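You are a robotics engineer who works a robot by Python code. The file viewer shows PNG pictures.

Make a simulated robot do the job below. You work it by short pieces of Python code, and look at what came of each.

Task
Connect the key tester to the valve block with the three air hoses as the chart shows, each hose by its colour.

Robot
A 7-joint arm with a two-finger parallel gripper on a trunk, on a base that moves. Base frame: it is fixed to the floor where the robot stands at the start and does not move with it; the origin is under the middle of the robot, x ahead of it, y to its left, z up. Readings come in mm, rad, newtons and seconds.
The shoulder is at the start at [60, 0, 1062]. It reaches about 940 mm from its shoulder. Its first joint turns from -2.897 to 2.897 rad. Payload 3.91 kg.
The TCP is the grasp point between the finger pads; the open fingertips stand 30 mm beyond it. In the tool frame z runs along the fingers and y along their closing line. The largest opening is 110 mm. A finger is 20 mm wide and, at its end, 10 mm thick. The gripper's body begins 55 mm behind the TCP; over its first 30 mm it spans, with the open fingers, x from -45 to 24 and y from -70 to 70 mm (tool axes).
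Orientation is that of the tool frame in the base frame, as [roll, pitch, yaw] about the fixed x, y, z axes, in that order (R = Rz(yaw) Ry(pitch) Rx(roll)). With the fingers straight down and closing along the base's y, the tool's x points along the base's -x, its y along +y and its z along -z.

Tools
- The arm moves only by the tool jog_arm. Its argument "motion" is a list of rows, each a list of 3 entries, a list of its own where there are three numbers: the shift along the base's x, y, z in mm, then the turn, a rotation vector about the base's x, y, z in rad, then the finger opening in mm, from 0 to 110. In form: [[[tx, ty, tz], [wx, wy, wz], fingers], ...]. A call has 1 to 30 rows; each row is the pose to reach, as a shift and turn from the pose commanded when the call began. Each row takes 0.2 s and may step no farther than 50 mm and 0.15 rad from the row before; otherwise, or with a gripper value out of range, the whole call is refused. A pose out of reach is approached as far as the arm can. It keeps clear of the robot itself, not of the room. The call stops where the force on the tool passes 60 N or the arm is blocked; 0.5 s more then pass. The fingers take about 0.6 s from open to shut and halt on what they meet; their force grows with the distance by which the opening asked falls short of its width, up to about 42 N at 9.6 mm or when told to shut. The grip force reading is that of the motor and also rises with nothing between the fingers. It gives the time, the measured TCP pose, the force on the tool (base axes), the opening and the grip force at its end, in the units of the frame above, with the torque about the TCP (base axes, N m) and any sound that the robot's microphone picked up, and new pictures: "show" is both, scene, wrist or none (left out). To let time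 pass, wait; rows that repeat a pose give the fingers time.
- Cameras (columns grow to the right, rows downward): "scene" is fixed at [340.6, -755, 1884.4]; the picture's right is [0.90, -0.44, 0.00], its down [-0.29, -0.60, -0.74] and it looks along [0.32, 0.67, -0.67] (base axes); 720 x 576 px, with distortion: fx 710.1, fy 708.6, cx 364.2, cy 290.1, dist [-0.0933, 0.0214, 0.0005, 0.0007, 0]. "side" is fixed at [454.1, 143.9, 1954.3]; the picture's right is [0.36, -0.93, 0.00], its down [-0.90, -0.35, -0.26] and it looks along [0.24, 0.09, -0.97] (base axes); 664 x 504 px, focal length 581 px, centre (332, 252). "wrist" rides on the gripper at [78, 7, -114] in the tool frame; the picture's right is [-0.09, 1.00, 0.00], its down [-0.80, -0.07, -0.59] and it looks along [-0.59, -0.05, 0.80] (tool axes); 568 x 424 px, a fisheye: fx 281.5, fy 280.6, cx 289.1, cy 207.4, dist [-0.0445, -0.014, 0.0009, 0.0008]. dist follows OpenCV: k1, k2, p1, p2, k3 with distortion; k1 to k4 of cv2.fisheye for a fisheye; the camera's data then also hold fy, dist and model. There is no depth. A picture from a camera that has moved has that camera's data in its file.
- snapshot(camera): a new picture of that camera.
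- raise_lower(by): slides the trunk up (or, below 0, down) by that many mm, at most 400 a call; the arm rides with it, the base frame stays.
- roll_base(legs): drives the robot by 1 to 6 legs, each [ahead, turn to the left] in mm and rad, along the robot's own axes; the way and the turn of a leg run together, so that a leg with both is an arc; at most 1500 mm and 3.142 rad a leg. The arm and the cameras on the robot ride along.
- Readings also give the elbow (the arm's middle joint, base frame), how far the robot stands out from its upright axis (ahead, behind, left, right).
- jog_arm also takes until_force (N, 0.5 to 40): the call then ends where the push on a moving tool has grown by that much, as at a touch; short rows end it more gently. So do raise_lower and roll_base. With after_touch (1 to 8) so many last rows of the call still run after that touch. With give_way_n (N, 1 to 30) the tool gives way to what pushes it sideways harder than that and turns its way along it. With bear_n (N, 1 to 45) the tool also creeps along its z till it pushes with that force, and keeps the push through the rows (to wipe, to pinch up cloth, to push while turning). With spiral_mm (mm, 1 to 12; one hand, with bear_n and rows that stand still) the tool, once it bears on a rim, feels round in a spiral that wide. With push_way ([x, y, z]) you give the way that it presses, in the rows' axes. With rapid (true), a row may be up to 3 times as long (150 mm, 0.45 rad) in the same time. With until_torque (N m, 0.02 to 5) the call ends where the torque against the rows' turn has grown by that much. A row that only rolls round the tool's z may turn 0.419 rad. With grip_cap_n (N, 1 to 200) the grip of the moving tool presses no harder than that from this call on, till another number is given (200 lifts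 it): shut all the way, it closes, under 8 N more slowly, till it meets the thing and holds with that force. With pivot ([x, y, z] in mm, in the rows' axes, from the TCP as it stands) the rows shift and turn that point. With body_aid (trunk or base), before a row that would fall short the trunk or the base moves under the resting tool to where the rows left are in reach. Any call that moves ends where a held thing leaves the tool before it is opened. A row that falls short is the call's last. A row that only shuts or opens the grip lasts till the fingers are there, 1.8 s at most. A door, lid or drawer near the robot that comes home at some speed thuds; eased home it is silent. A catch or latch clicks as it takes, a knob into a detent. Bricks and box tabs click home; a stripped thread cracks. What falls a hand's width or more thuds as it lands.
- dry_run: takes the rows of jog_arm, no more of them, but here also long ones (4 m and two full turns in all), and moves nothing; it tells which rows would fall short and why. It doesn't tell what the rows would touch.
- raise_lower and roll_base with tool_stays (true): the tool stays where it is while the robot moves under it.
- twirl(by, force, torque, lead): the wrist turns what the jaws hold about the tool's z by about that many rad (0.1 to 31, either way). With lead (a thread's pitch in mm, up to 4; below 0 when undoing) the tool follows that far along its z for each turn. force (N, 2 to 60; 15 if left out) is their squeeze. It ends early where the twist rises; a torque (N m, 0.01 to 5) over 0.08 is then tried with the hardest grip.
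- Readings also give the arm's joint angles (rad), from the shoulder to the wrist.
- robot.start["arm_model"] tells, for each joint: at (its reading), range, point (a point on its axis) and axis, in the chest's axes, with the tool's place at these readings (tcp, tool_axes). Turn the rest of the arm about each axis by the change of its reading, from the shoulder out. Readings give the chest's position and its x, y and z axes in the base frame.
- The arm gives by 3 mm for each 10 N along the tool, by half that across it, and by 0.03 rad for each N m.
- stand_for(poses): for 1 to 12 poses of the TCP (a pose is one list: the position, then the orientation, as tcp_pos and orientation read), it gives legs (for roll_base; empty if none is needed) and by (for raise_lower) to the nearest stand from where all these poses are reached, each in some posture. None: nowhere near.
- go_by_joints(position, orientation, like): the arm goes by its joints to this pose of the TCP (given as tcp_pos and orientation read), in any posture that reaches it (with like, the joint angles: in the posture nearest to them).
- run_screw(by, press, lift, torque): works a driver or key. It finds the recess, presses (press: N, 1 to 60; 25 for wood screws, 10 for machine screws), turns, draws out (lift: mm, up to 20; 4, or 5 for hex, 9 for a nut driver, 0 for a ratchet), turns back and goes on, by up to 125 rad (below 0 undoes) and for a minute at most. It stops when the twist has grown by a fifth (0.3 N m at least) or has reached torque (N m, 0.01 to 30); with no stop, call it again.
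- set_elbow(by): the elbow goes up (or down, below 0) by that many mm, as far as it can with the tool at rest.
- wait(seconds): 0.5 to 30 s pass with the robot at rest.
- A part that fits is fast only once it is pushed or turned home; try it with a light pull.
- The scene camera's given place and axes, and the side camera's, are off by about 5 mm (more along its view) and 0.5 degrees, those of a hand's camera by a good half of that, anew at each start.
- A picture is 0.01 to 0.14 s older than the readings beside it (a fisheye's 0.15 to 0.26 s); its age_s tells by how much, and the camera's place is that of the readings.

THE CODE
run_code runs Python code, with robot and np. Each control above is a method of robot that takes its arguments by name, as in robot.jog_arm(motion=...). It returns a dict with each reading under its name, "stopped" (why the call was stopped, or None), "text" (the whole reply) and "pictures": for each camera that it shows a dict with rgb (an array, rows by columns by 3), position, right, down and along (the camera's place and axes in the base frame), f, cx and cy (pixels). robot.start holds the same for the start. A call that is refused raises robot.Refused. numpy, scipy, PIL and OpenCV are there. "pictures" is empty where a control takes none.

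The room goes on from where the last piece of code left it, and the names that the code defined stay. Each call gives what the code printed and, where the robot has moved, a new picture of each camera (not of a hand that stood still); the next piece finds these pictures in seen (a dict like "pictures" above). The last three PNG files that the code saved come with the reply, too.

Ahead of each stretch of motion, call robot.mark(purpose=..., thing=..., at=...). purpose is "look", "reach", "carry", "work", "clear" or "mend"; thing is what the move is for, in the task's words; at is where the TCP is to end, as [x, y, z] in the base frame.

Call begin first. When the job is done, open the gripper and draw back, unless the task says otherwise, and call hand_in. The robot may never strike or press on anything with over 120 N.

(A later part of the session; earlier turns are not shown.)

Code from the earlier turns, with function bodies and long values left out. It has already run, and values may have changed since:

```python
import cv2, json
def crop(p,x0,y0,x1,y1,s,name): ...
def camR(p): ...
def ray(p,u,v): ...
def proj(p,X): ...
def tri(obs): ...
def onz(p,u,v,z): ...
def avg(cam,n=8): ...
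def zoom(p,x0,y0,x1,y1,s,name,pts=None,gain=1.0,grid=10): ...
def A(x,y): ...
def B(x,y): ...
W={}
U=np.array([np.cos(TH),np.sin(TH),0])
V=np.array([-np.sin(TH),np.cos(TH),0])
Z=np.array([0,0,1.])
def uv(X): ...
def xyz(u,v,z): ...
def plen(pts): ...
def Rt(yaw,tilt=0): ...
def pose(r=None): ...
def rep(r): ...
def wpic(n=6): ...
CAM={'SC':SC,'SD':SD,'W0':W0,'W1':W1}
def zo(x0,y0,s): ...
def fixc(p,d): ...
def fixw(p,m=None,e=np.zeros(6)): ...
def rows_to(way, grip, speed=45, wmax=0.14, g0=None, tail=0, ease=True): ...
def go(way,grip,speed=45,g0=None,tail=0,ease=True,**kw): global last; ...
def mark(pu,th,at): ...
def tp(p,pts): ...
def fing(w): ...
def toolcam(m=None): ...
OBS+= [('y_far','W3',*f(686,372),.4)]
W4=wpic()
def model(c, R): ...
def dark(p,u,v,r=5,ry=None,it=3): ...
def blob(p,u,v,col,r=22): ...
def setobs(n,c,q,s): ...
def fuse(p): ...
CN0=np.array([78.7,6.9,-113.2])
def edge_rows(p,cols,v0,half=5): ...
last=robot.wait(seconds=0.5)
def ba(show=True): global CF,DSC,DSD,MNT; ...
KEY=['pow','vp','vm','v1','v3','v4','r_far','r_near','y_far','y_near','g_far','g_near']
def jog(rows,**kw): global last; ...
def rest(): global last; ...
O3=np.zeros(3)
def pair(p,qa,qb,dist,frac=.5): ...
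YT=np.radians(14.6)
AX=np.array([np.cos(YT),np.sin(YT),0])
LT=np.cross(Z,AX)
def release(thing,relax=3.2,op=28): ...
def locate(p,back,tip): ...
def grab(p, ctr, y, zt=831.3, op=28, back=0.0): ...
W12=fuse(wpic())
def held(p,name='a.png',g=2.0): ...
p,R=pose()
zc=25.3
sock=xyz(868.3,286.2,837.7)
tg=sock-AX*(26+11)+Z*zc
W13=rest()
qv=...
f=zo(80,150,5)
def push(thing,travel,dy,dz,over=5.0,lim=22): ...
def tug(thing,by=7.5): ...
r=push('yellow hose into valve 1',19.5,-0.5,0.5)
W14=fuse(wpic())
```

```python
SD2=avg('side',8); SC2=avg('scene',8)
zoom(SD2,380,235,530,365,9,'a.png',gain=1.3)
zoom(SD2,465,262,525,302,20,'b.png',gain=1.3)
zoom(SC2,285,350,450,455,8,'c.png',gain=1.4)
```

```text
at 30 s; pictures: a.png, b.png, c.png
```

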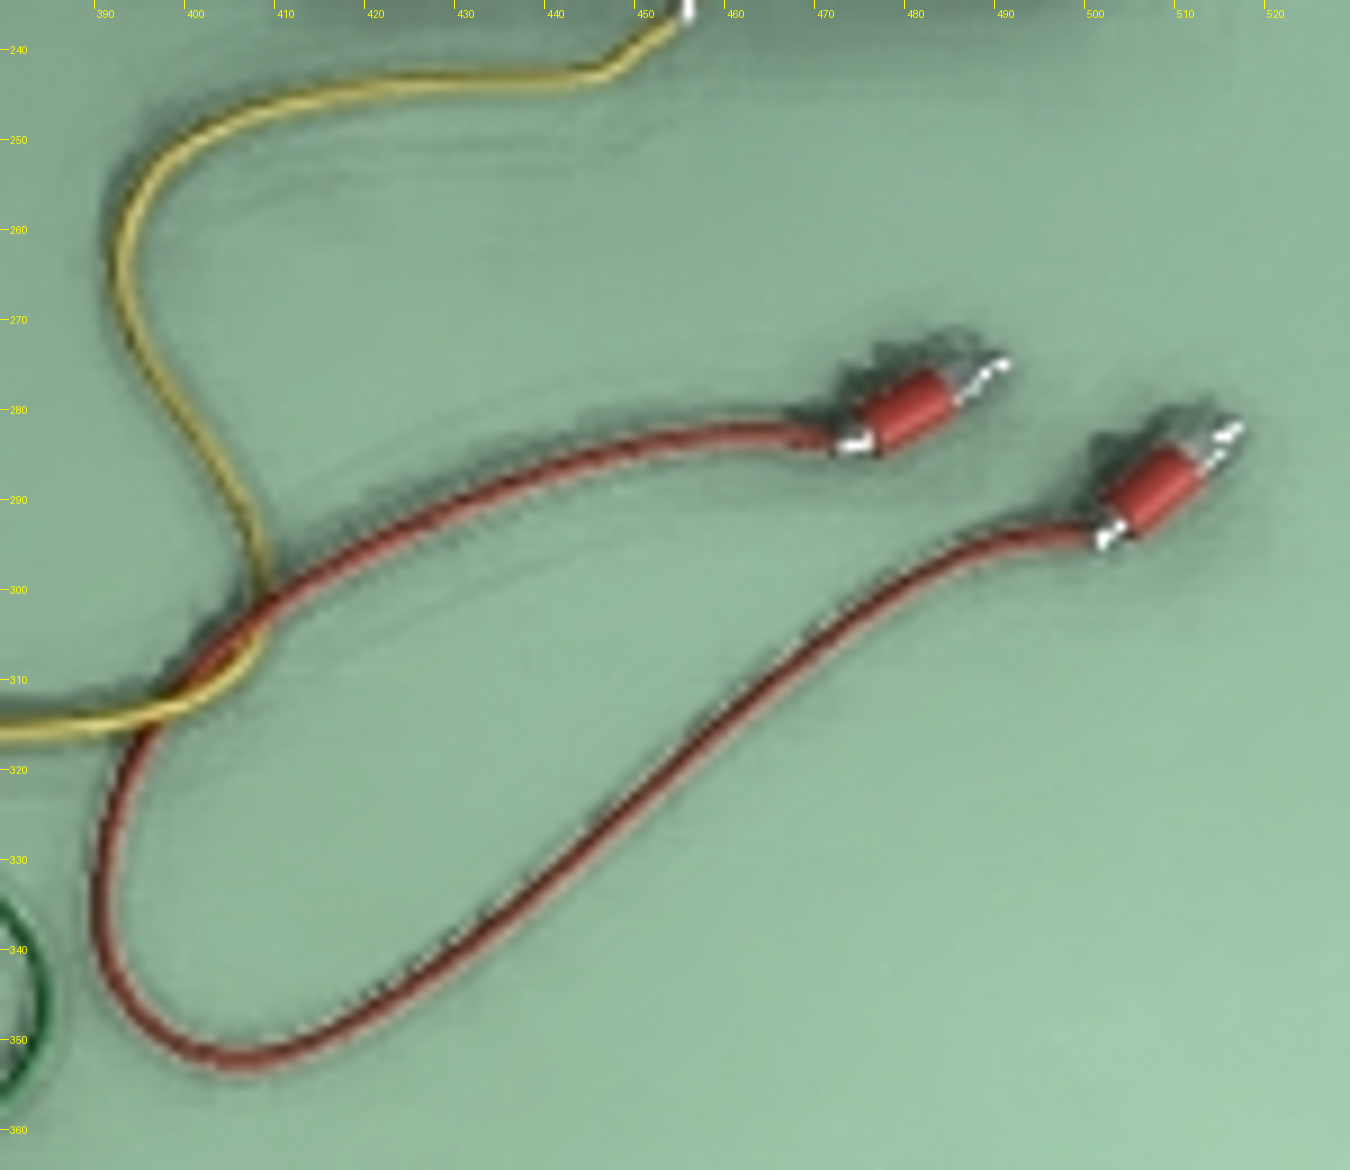

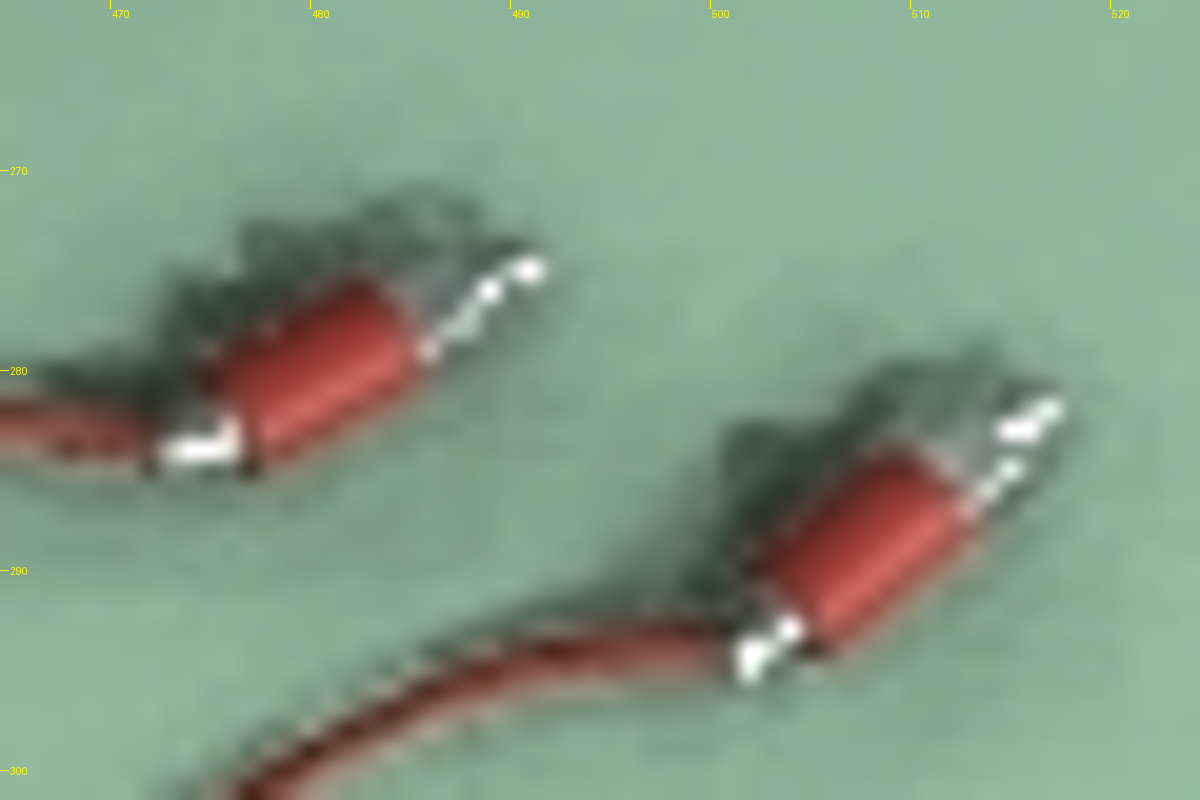

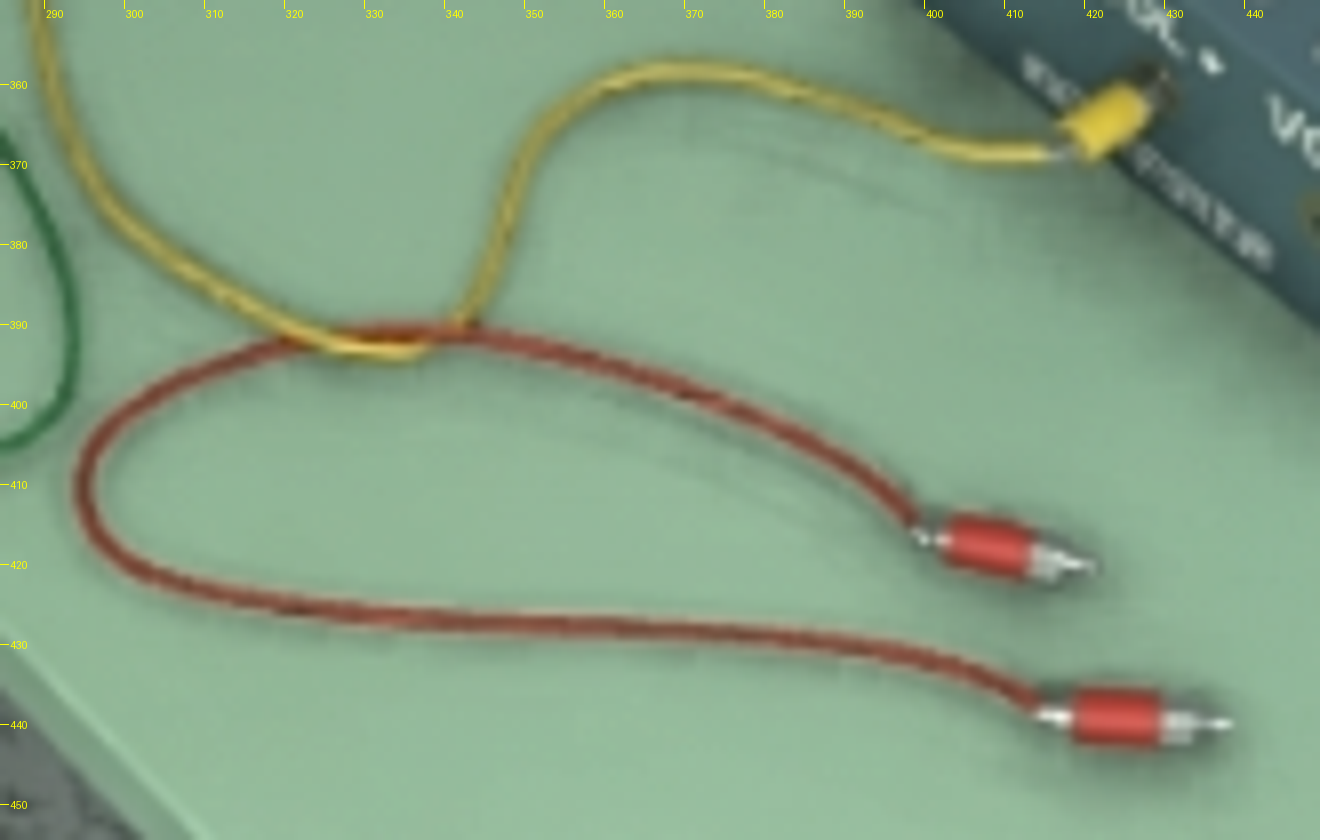

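```python
def sdloc(ctr,back,tip):
    c=CF['SD']; X=onz(c,*ctr,806.5); b,t=onz(c,*back,806.5),onz(c,*tip,806.5); y=np.arctan2(*(t-b)[1::-1]); print(uv(X),np.degrees(y)); return X,y
f=zo(465,262,20)
X,y=sdloc(f(315,372),f(160,455),f(545,262))
release('yellow hose at valve 1',relax=1.8)
def reach(thing,X,y,mid,op=30,speed=42):
    d=np.array([np.cos(y),np.sin(y),0]); mark('reach',thing,[X[0],X[1],831.5])
    tg=X.copy(); tg[2]=852; p=pose()[0]; h=(tg-p)*[1,1,0]; h/=np.linalg.norm(h)
    go(mid+[(tg+[0,0,22]-h*10,Rt(y)),(tg,Rt(y))],op,speed=speed)
    q=rest(); zoom(q,250,115,335,205,11,'a.png',gain=1.6); return q
W15=reach('red hose, valve end',X,y,[(xyz(790,20,910),Rt(np.radians(-15)))])
```

```text
[ 756.63 -242.56  806.5 ] -42.84012851487689
t 31.7 stop None | tcp [742.6 490.4 901.4] uv [842.74 285.91 901.4 ] yaw 14.47 zax [    2.      4.2 -1000. ] | F(uv) [-0.18 -0.68  0.  ] T [-0.01, 0.0, 0.04] grip 28.5 0.1 | {}
t 35.6 stop None | tcp [791.7 -44.8 850.5] uv [ 754.42 -244.23  850.5 ] yaw -42.72 zax [   -1.9     2.3 -1000. ] | F(uv) [-0.7   0.08 -0.5 ] T [0.01, -0.03, -0.03] grip 30.0 0.2 | {}
at 36 s; pictures: scene, wrist, side, a.png
```

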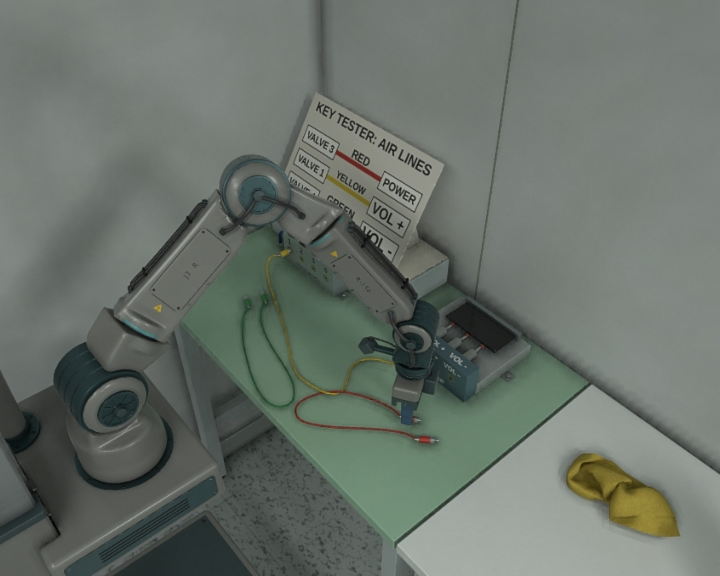

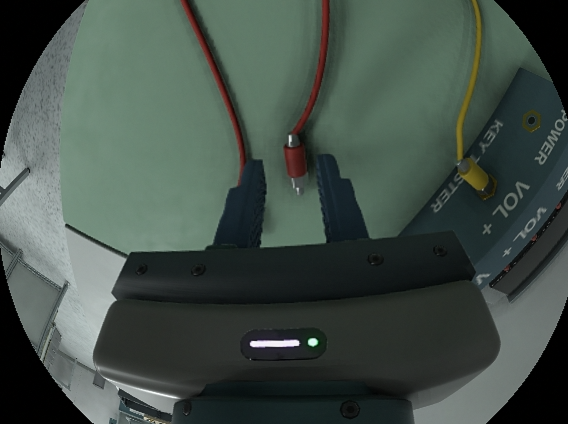

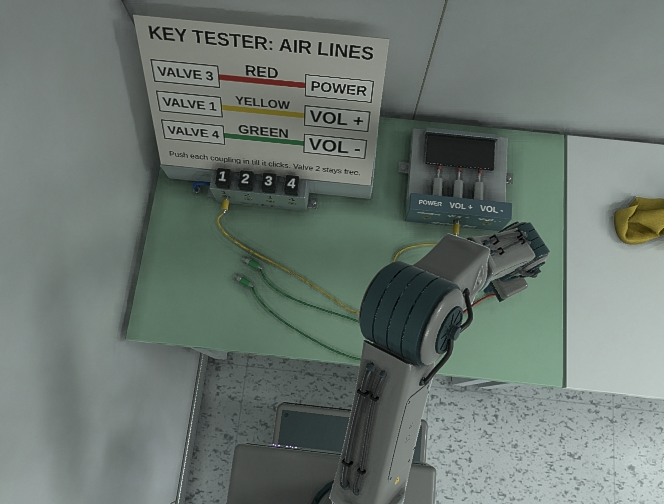

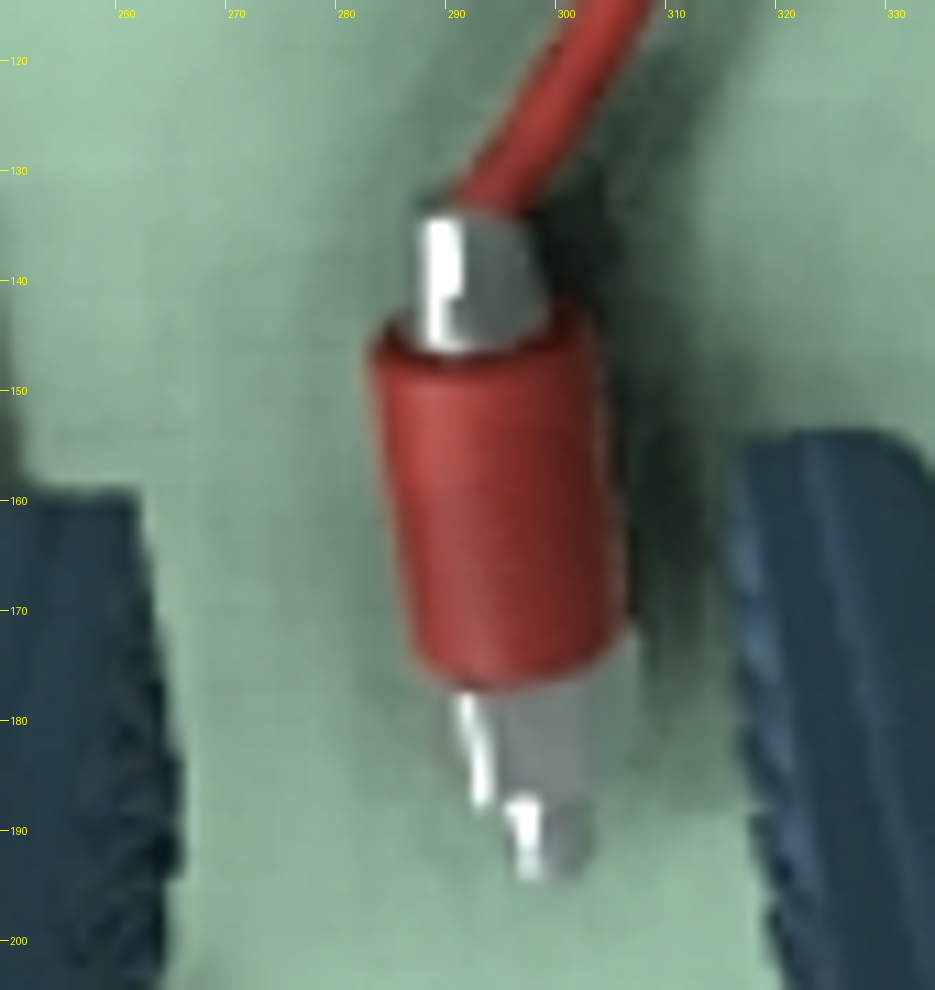

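```python
f=zo(250,115,11)
ctr,y=locate(W15,f(480,338),f(545,855))
grab(W15,ctr,y,op=30,zt=831.2)
W16=fuse(wpic()); held(W16); print(W16['position']-W16['R']@CN0)
```

```text
centre [ 756.47 -241.26  806.5 ] yaw -41.40560263512625 len 34.887852124621176 tool [ 0.79  2.8  45.1 ]
shift [  2.14   2.61 -20.03] turn [-0.13 -0.11  1.31]
t 37.5 stop None | tcp [794.6 -41.1 831.8] uv [ 758.16 -241.39  831.8 ] yaw -41.52 zax [   -4.     0. -1000.] | F(uv) [-0.07  0.12 -0.3 ] T [-0.02, 0.03, -0.01] grip 11.2 42.0 | {}
[794.45 -41.81 831.09]
at 38 s; pictures: scene, wrist, side, a.png
```

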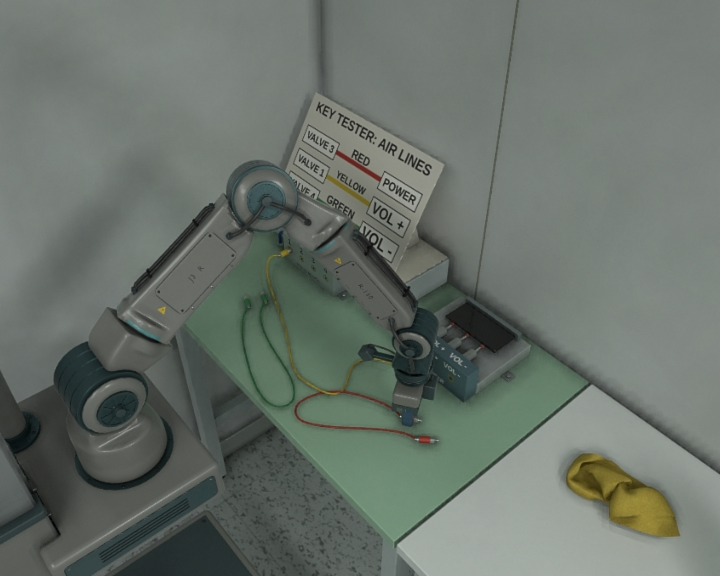

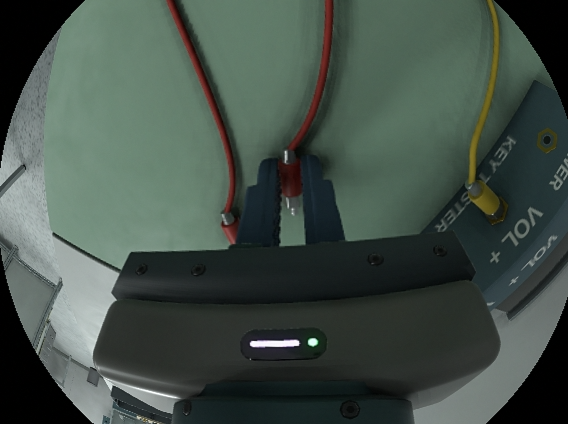

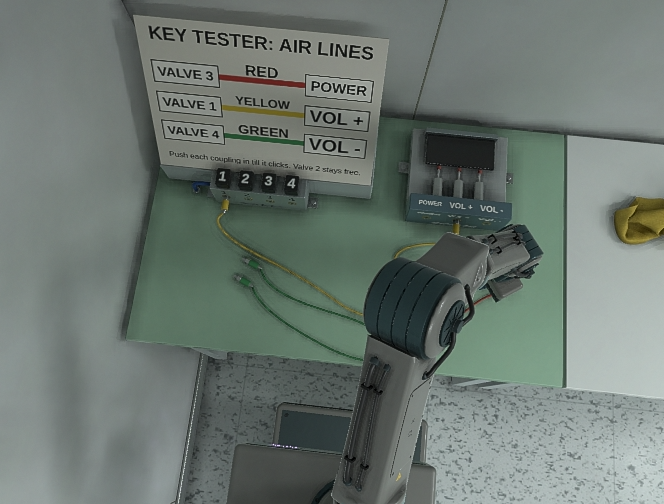

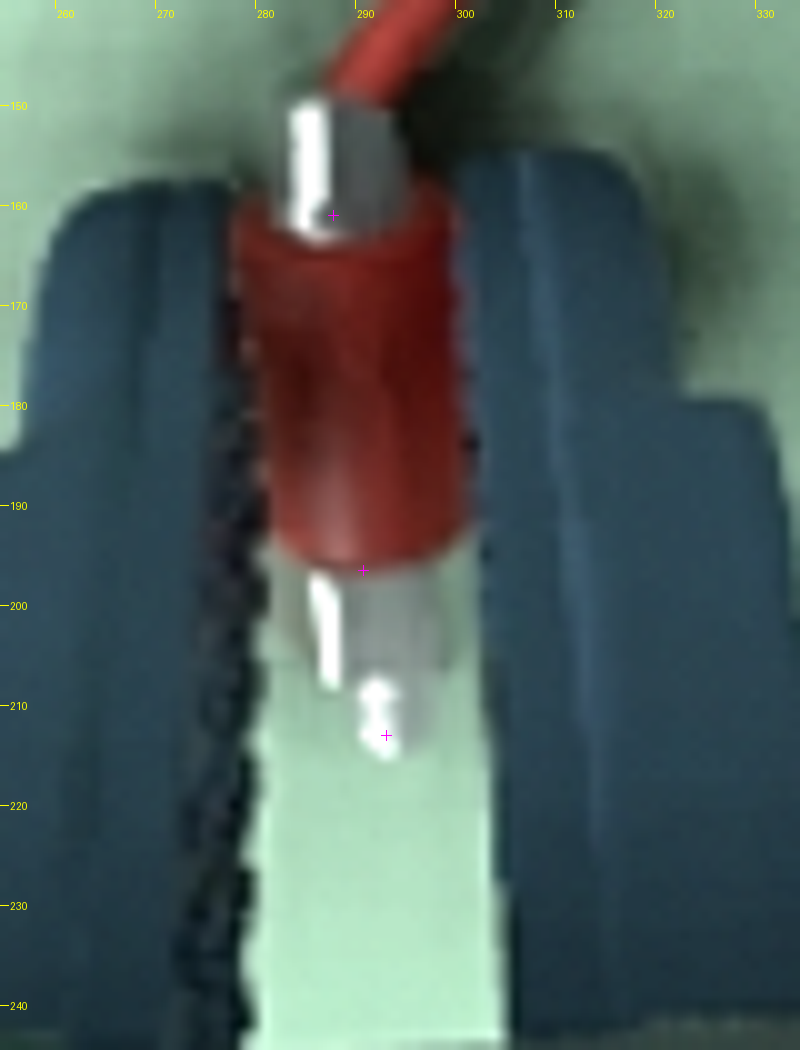

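```python
p,R=pose(); zc=24.8
mark('carry','red hose to valve 3',W['v3']-AX*18+Z*(zc+1))
sock=xyz(868.9,196,838.3)
tg=sock-AX*(26+11)+Z*zc
go([(p+Z*35+V*8,Rt(np.radians(-38))),(xyz(765,-140,915),Rt(np.radians(-15))),(xyz(795,80,900),Rt(np.radians(10))),(tg-AX*9+Z*5-V*6,Rt(YT)),(tg,Rt(YT))],0,speed=36)
W17=rest(); rep(last)
zoom(W17,190,150,460,265,5,'a.png',gain=1.8,pts=proj(fixw(W17),[W[k] for k in ['v1','v2','v3','v4']]))
held(W17,'b.png')
def socks(p,names):
    out={}
    for n in names:
        q=proj(fixw(p),W[n]); 
        g=cv2.GaussianBlur(p['rgb'].astype(float).mean(2),(0,0),2); u0,v0=int(round(q[0])),int(round(q[1])); a=g[v0-4:v0+5,u0-6:u0+7]; j,i=np.unravel_index(a.argmin(),a.shape)
        out[n]=dark(p,u0-6+i,v0-4+j,6.5,4.8)
    print({k:np.round(v,2) for k,v in out.items()}); return out
q=socks(W17,['v2','v3','v4']); print(pair(W17,q['v4'],q['v2'],90),pair(W17,q['v4'],q['v3'],45,1))
```

```text
t 41.7 stop None | tcp [754.7 402.5 862.1] uv [832.13 197.81 862.1 ] yaw 14.76 zax [    2.7     5.5 -1000. ] | F(uv) [ 0.08  0.7  -0.8 ] T [0.0, -0.03, -0.01] grip 11.2 42.3 | {}
t 42.2 stop None | tcp [754.7 402.5 862.1] uv [832.13 197.81 862.1 ] yaw 14.76 zax [    2.7     5.5 -1000. ] | F(uv) [0.53 0.07 0.1 ] T [-0.01, 0.03, -0.01] grip 11.2 42.1 | {}
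{'v2': array([360.61, 219.36]), 'v3': array([291.85, 224.75]), 'v4': array([224.46, 229.29])}
(array([-36.52,  -2.48,  25.17]), np.float64(-0.20164092589446111)) (array([-36.44,  -2.44,  25.09]), np.float64(-0.18183268528727828))
at 42 s; pictures: scene, wrist, side, a.png, b.png
```

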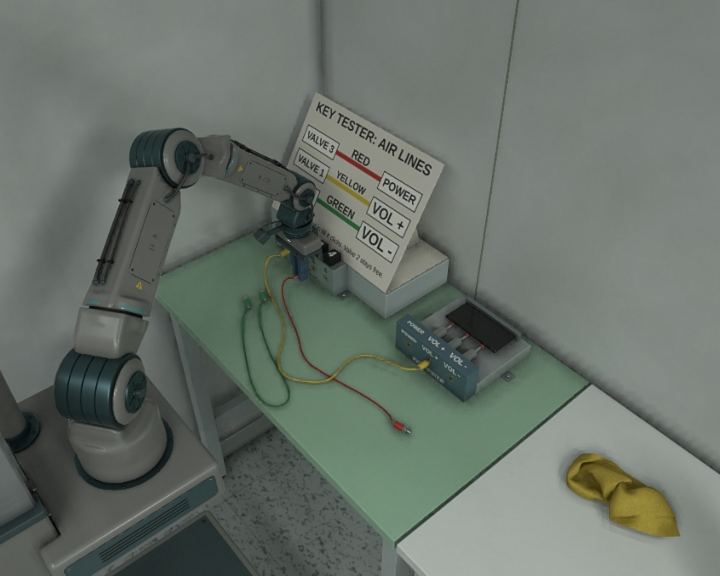

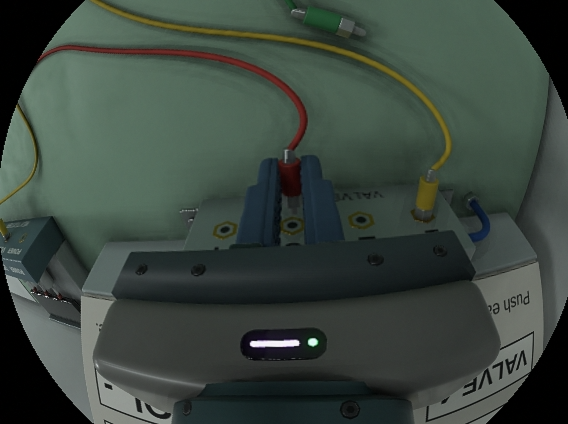

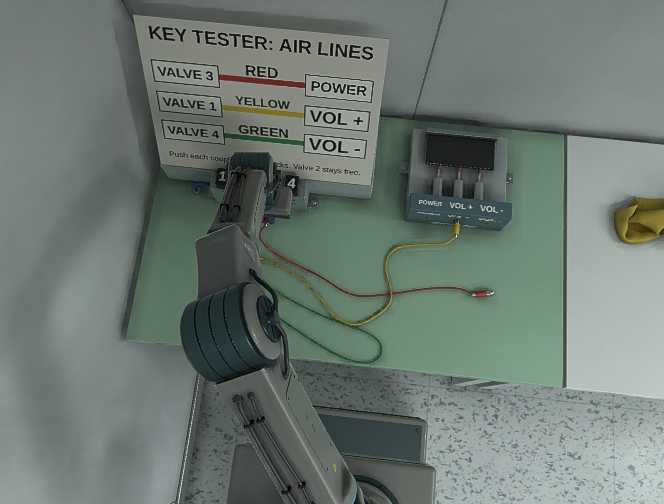

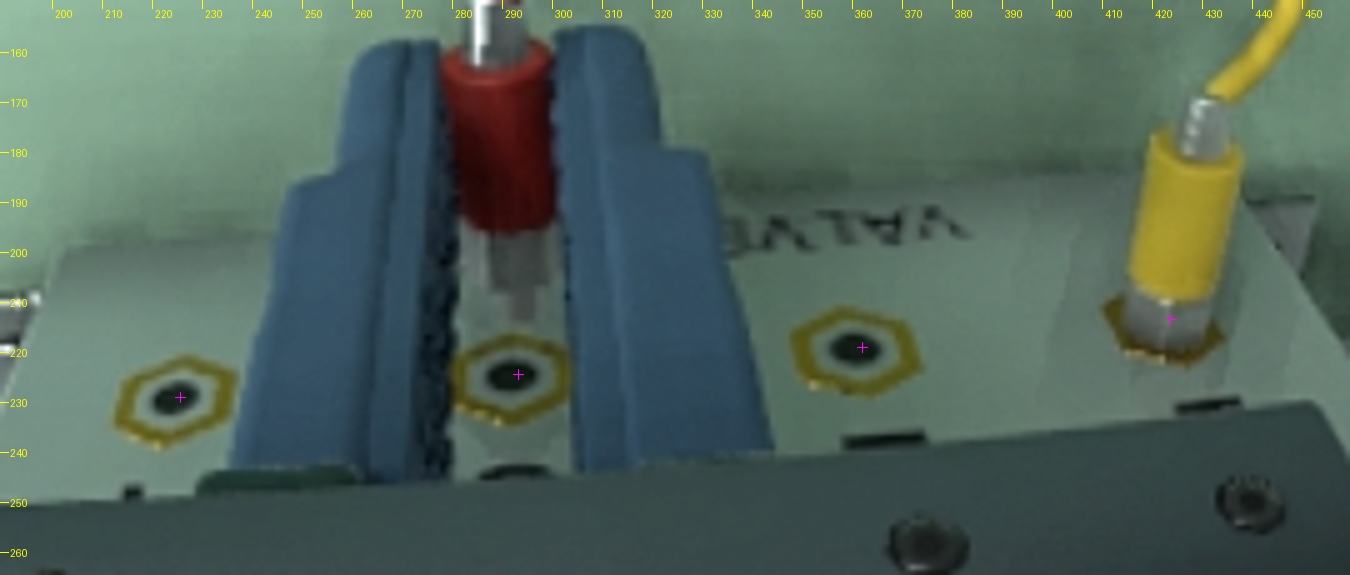

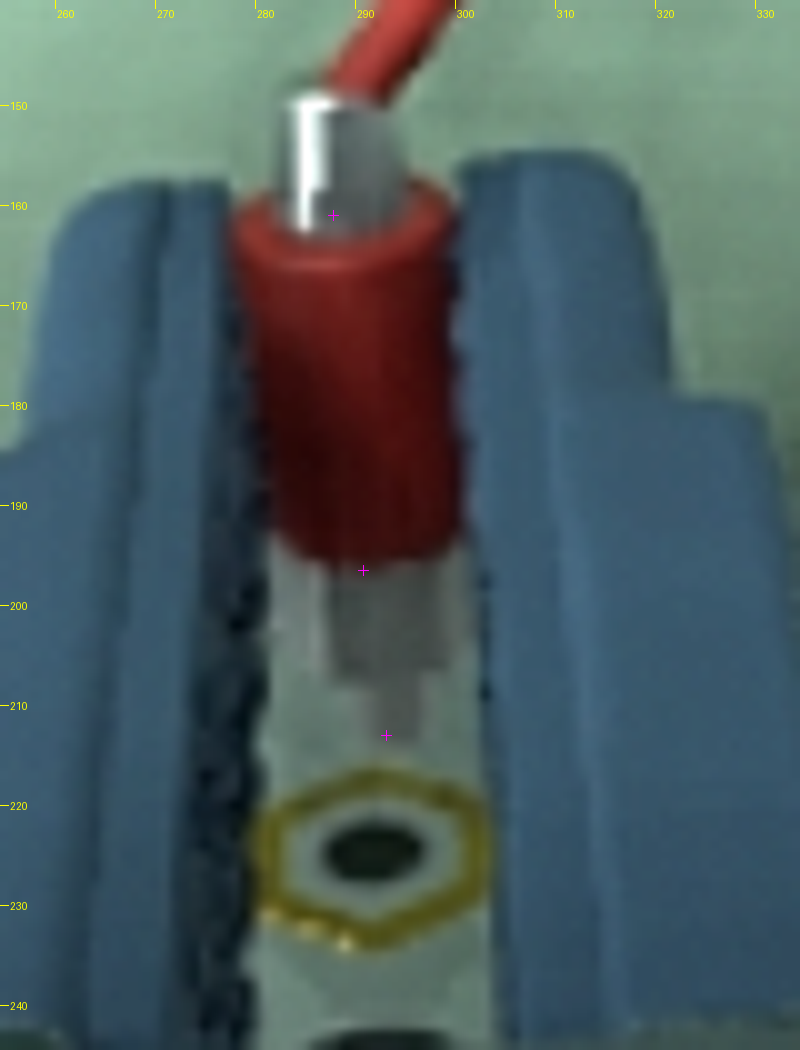

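```python
q14=socks(W14,['v2','v3','v4']); print(pair(W14,q14['v4'],q14['v2'],90,1.5), W14['position']-W14['R']@CN0)
print(W13['position']-W13['R']@CN0,W17['position']-W17['R']@CN0,W12['position']-W12['R']@CN0,W4['position']-W4['R']@CN0)
```

```text
{'v2': array([221.7, 206.1]), 'v3': array([160.44, 211.5 ]), 'v4': array([113.16, 216.18])}
(array([-17.99,  -0.06,  26.44]), np.float64(0.10932008840611117)) [750.13 492.25 864.9 ]
[731.58 488.48 862.26] [755.08 402.35 862.44] [697.21 285.3  832.19] [736.83 280.82 831.07]
at 42 s; pictures: none, as the robot has not moved
```

```python
r=push('red hose into valve 3',18.2,-2.2,1.0)
if r.get('heard') and r['stopped'] is None: tug('red hose at valve 3',8)
W18=fuse(wpic()); held(W18)
q=socks(W18,['v2','v4']); print(pair(W18,q['v4'],q['v2'],90))
SD3=avg('side',8); zoom(SD3,455,275,515,315,20,'b.png',gain=1.3)
```

```text
t 44.3 stop None | tcp [772.4 405.  864.3] uv [849.89 195.74 864.3 ] yaw 15.1 zax [ -12.3    3.5 -999.9] | F(uv) [-12.08   2.44   1.2 ] T [-0.04, 0.28, 0.07] grip 11.2 42.1 | {'heard': 'snap'}
went 17.75862571313861 of 18.2
t 45.1 stop None | tcp [771.9 404.8 863.9] uv [849.36 195.67 863.9 ] yaw 15.05 zax [   6.     8.4 -999.9] | F(uv) [ 6.18  3.45 -1.8 ] T [0.13, -0.03, 0.1] grip 11.2 41.5 | {}
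gave -0.5342684568896054
{'v2': array([365.66, 196.41]), 'v4': array([221.9 , 207.24])}
(array([-19.07,  -0.04,  26.08]), np.float64(-0.36970581635386446))
at 45 s; pictures: scene, wrist, side, a.png, b.png
```

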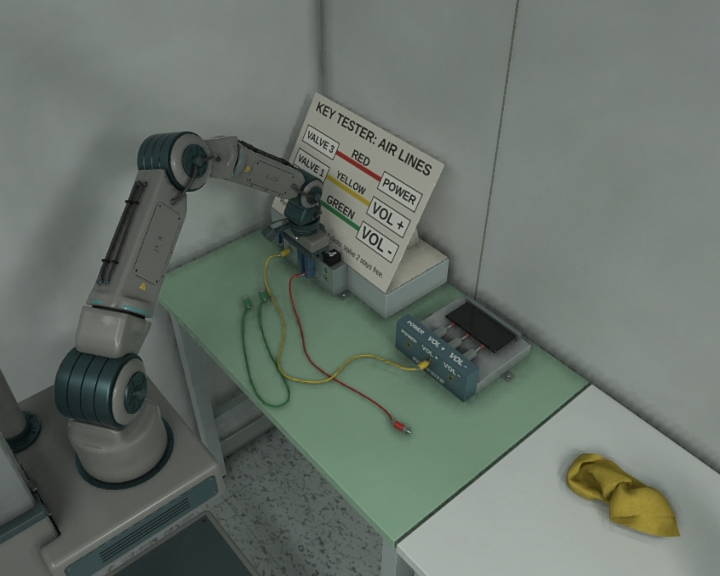

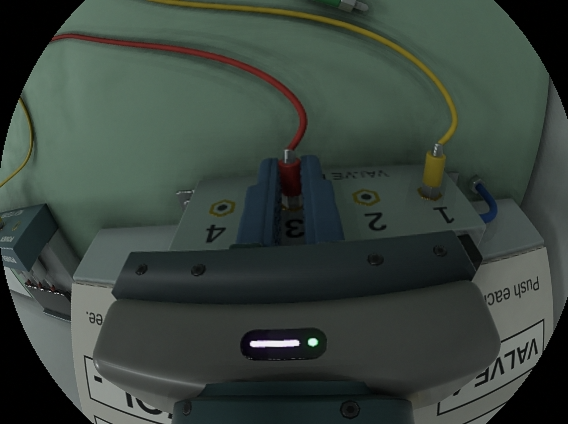

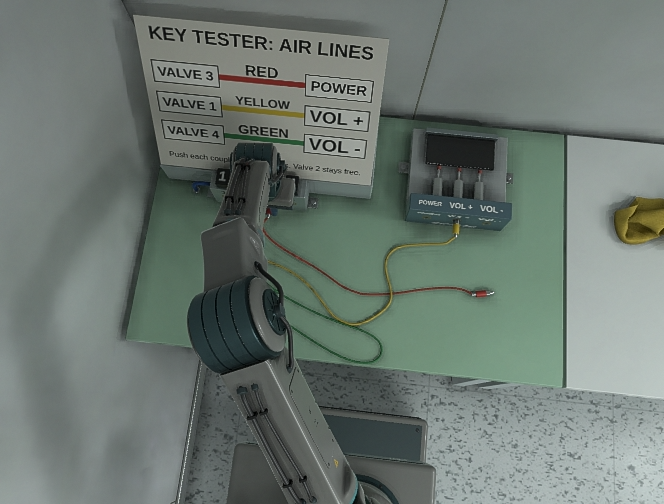

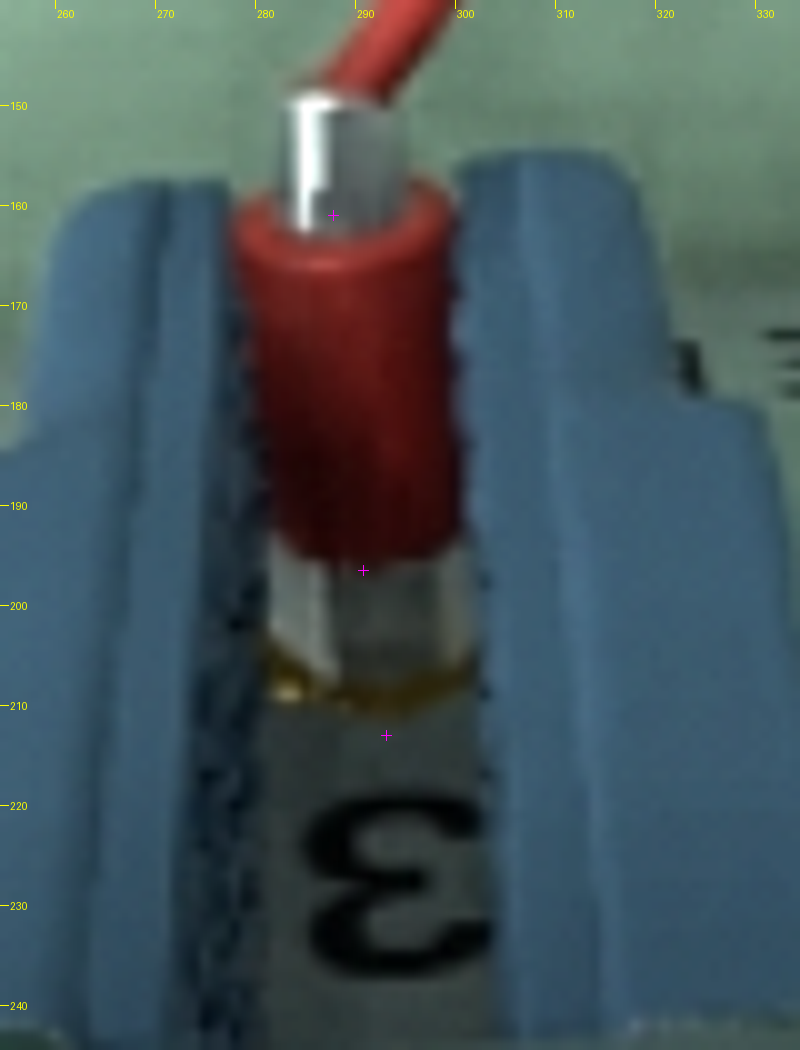

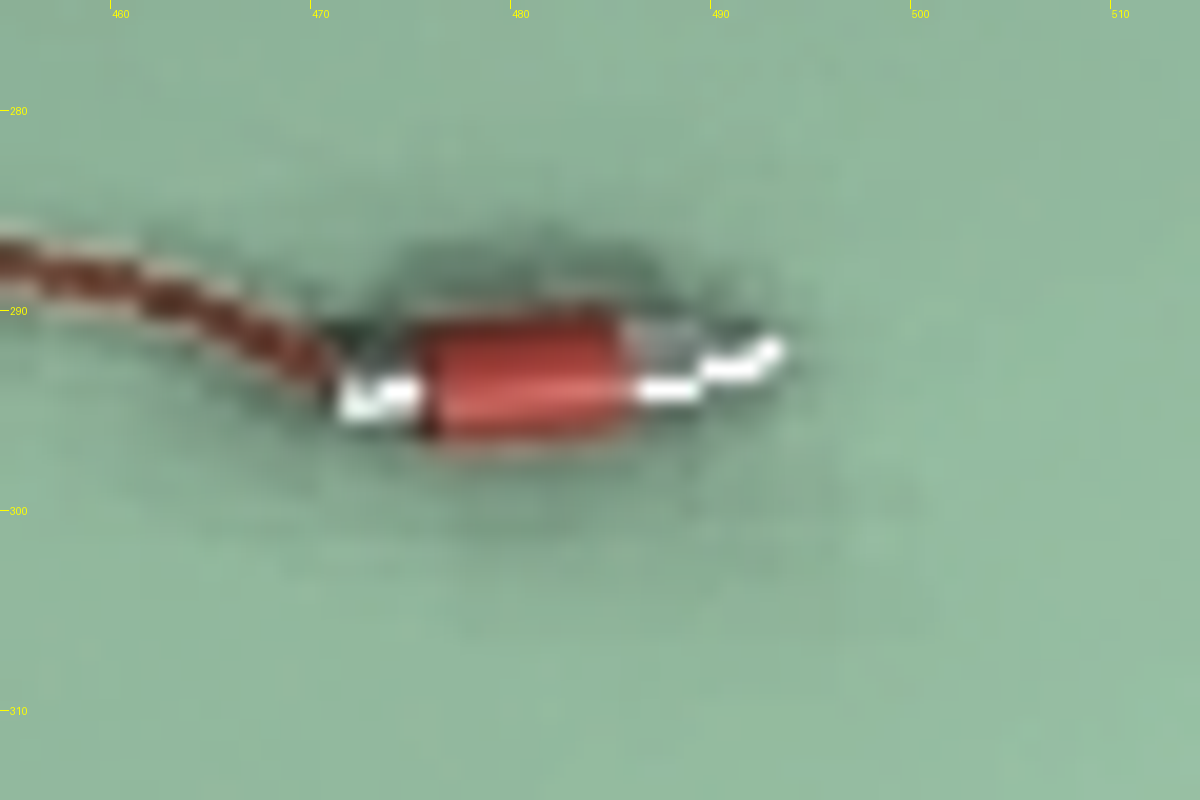

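```python
f=zo(455,275,20)
X,y=sdloc(f(525,373),f(340,392),f(785,350))
release('red hose at valve 3',relax=2.6)
W19=reach('red hose, tester end',X,y,[(xyz(775,-30,910),Rt(np.radians(-28)))])
```

```text
[ 730.06 -244.63  806.5 ] -63.770608708036676
t 46.6 stop None | tcp [765.2 401.4 903.6] uv [842.01 194.09 903.6 ] yaw 14.64 zax [    1.8     1.1 -1000. ] | F(uv) [ 0.39 -0.1   0.  ] T [0.0, 0.01, -0.03] grip 28.2 0.1 | {}
t 50.1 stop None | tcp [769.7 -52.3 852. ] uv [ 731.23 -245.91  852.  ] yaw -63.69 zax [   -1.      0.6 -1000. ] | F(uv) [ 0.2   0.36 -0.3 ] T [0.01, 0.0, 0.03] grip 29.8 0.0 | {}
at 51 s; pictures: scene, wrist, side, a.png
```

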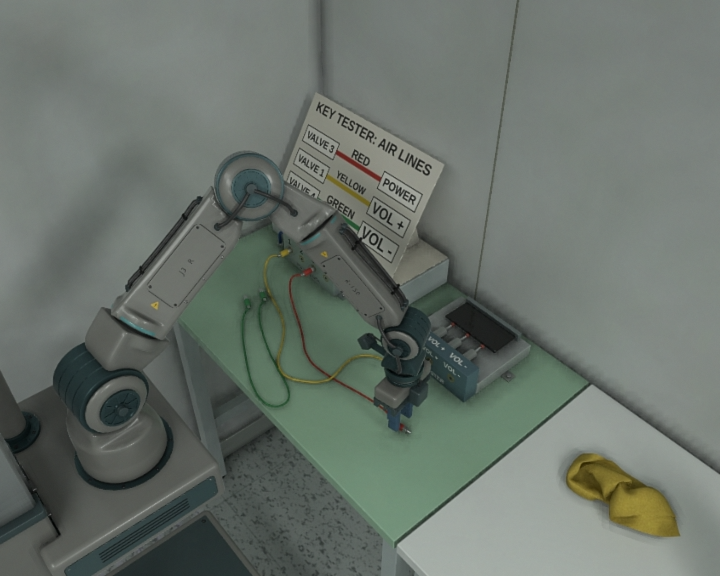

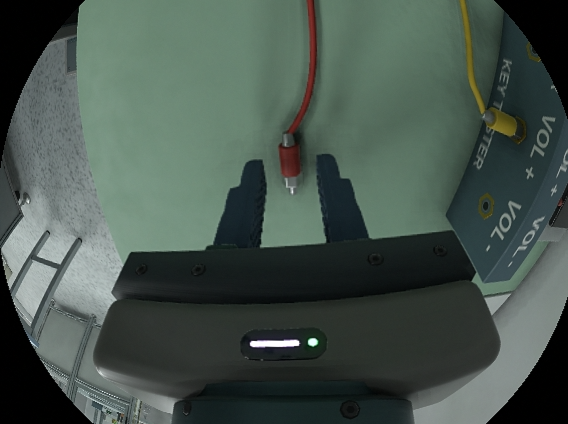

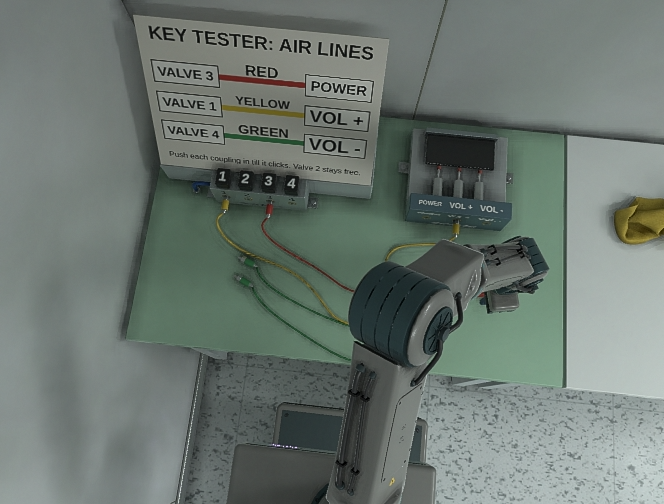

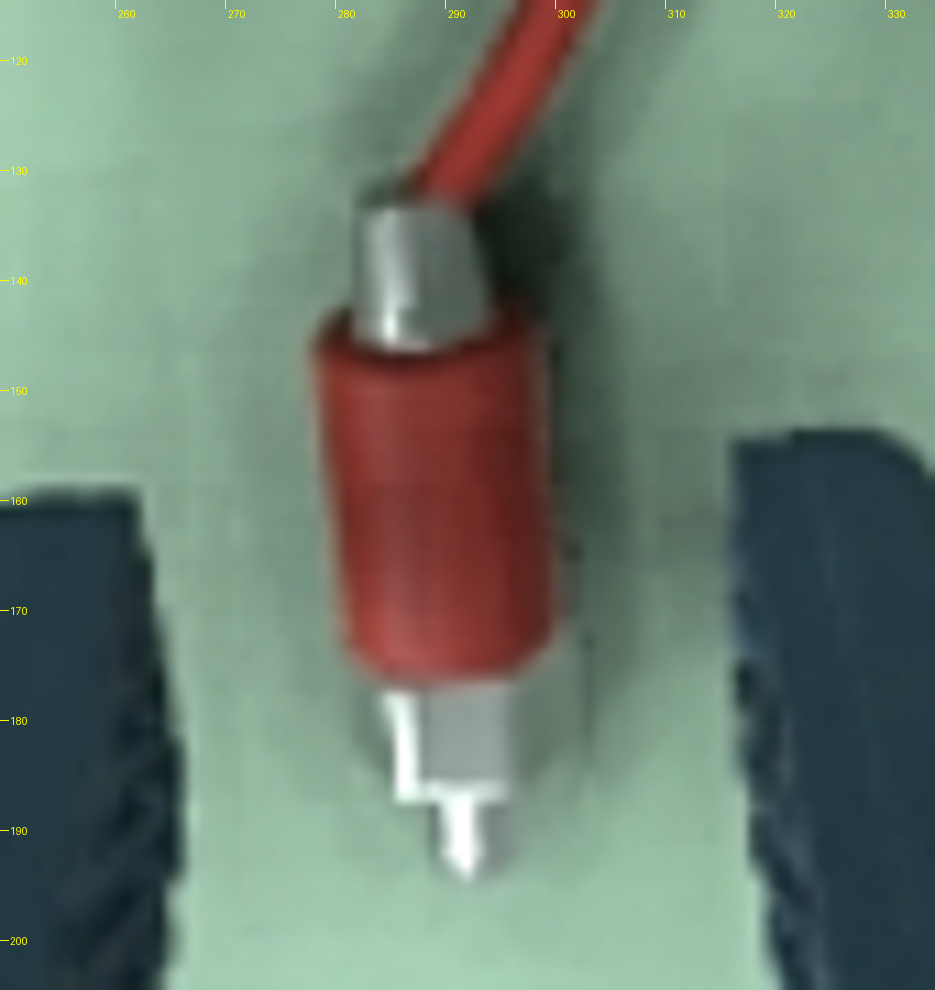

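```python
f=zo(250,115,11)
ctr,y=locate(W19,f(425,337),f(470,855))
grab(W19,ctr,y,op=30,zt=831.2)
W20=fuse(wpic()); held(W20); print(W20['position']-W20['R']@CN0)
def ymask(p):
    a=p['rgb'].astype(float); return (((a[...,0]+a[...,1])/2-a[...,2])/(a.sum(2)+10)>0.15)&(a[...,0]>0.85*a[...,1])
m=ymask(SD3); c=fixw(W19); m2=ymask(W19)
vv,uu=np.nonzero(m2); k=uu>440; P2=np.c_[uu[k],vv[k]]
for col in range(410,456,6):
    rr=np.nonzero(m[232:256,col])[0]
    if len(rr)==0: continue
    zs=np.arange(800,850,.5); Xs=np.array([onz(CF['SD'],col,232+rr.mean(),z) for z in zs]); pr=proj(c,Xs)
    dd=np.linalg.norm(pr[:,None]-P2[None],axis=2).min(1); print(col,uv(Xs[dd<dd.min()+.7].mean(0)),dd.min().round(1))
```

```text
centre [ 730.41 -244.77  806.5 ] yaw -64.79423332992677 len 34.94979480092468 tool [ 1.18 -0.46 45.7 ]
shift [ -0.25   0.91 -20.36] turn [-0.04 -0.06 -1.1 ]
t 52.1 stop None | tcp [769.1 -49.5 829.8] uv [ 731.36 -243.04  829.8 ] yaw -64.66 zax [    4.1    -2.5 -1000. ] | F(uv) [ 0.07 -0.12  0.2 ] T [0.01, 0.0, 0.03] grip 11.3 42.2 | {}
[768.8  -49.78 829.5 ]
410 [818.53 -97.41 801.25] 21.0
416 [ 819.16 -109.39  803.5 ] 7.8
422 [ 819.12 -120.    815.  ] 0.1
428 [ 818.81 -131.38  820.25] 0.1
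434 [ 818.5  -142.64  825.5 ] 0.0
440 [ 818.33 -153.87  830.25] 0.1
446 [ 820.91 -165.27  832.75] 0.1
452 [ 831.63 -176.73  832.5 ] 0.1
at 52 s; pictures: scene, wrist, side, a.png
```

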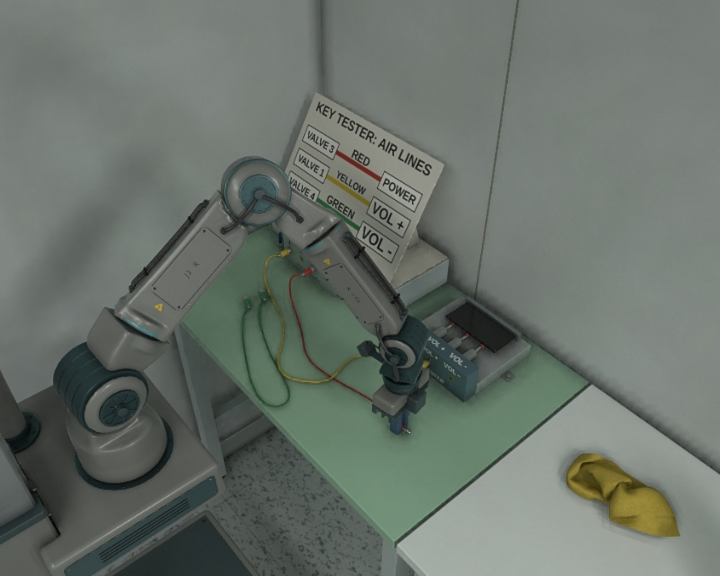

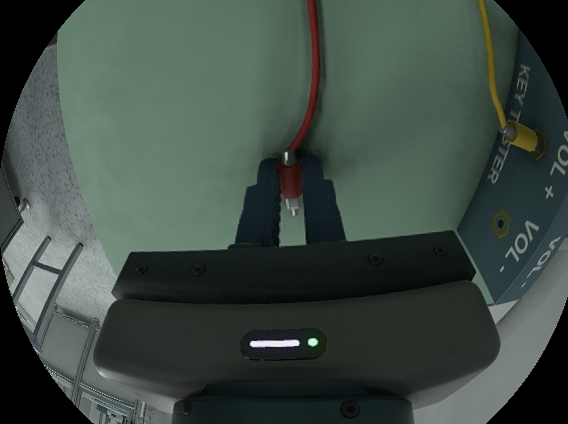

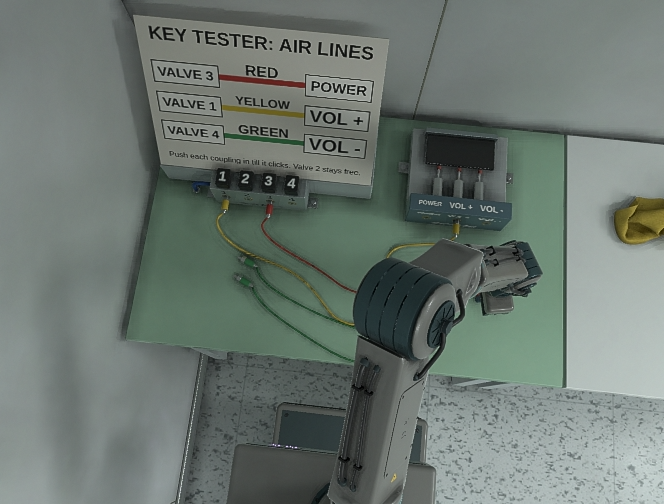

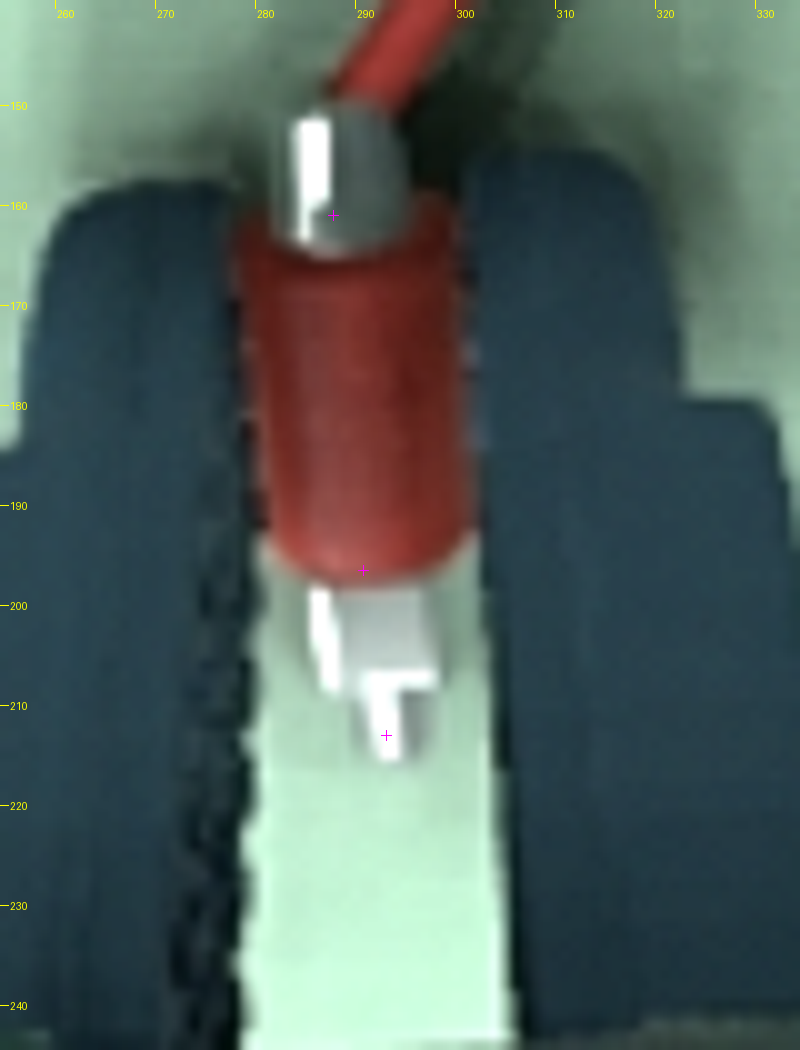

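```python
p,R=pose(); zc=23.8
mark('carry','red hose to POWER',W['pow']-AX*18+Z*(zc+.6))
sock=xyz(868.0,-122.3,838.6)
tg=sock-AX*(26.5+10)+Z*zc
go([(p+Z*28+V*10+U*3,Rt(np.radians(-58))),(xyz(780,-160,886),Rt(np.radians(-15))),(tg-AX*9+Z*8-V*3,Rt(np.radians(12))),(tg,Rt(YT))],0,speed=30)
W21=rest(); rep(last)
zoom(W21,110,150,380,265,5,'a.png',gain=1.8,pts=proj(fixw(W21),[W[k] for k in ['pow','vp','vm']]))
held(W21,'b.png')
q=socks(W21,['pow','vm']); print(pair(W21,q['vm'],q['pow'],119.7,1),W21['position']-W21['R']@CN0)
```

```text
t 55.1 stop None | tcp [836.2  93.3 862.8] uv [ 832.5  -121.95  862.8 ] yaw 14.36 zax [    0.8     0.8 -1000. ] | F(uv) [ 0.1  -0.03  0.4 ] T [-0.02, 0.01, 0.02] grip 11.3 42.4 | {}
t 55.8 stop None | tcp [835.8  94.3 863.9] uv [ 832.37 -120.88  863.9 ] yaw 14.19 zax [    0.6     1.8 -1000. ] | F(uv) [ 0.63 -0.37 -0.9 ] T [0.01, 0.01, -0.01] grip 11.3 42.0 | {}
{'pow': array([297.07, 224.39]), 'vm': array([138.41, 234.76])}
(array([-36.48,   0.92,  25.11]), np.float64(0.36393427615631396)) [835.73  93.85 863.68]
at 57 s; pictures: scene, wrist, side, a.png, b.png
```

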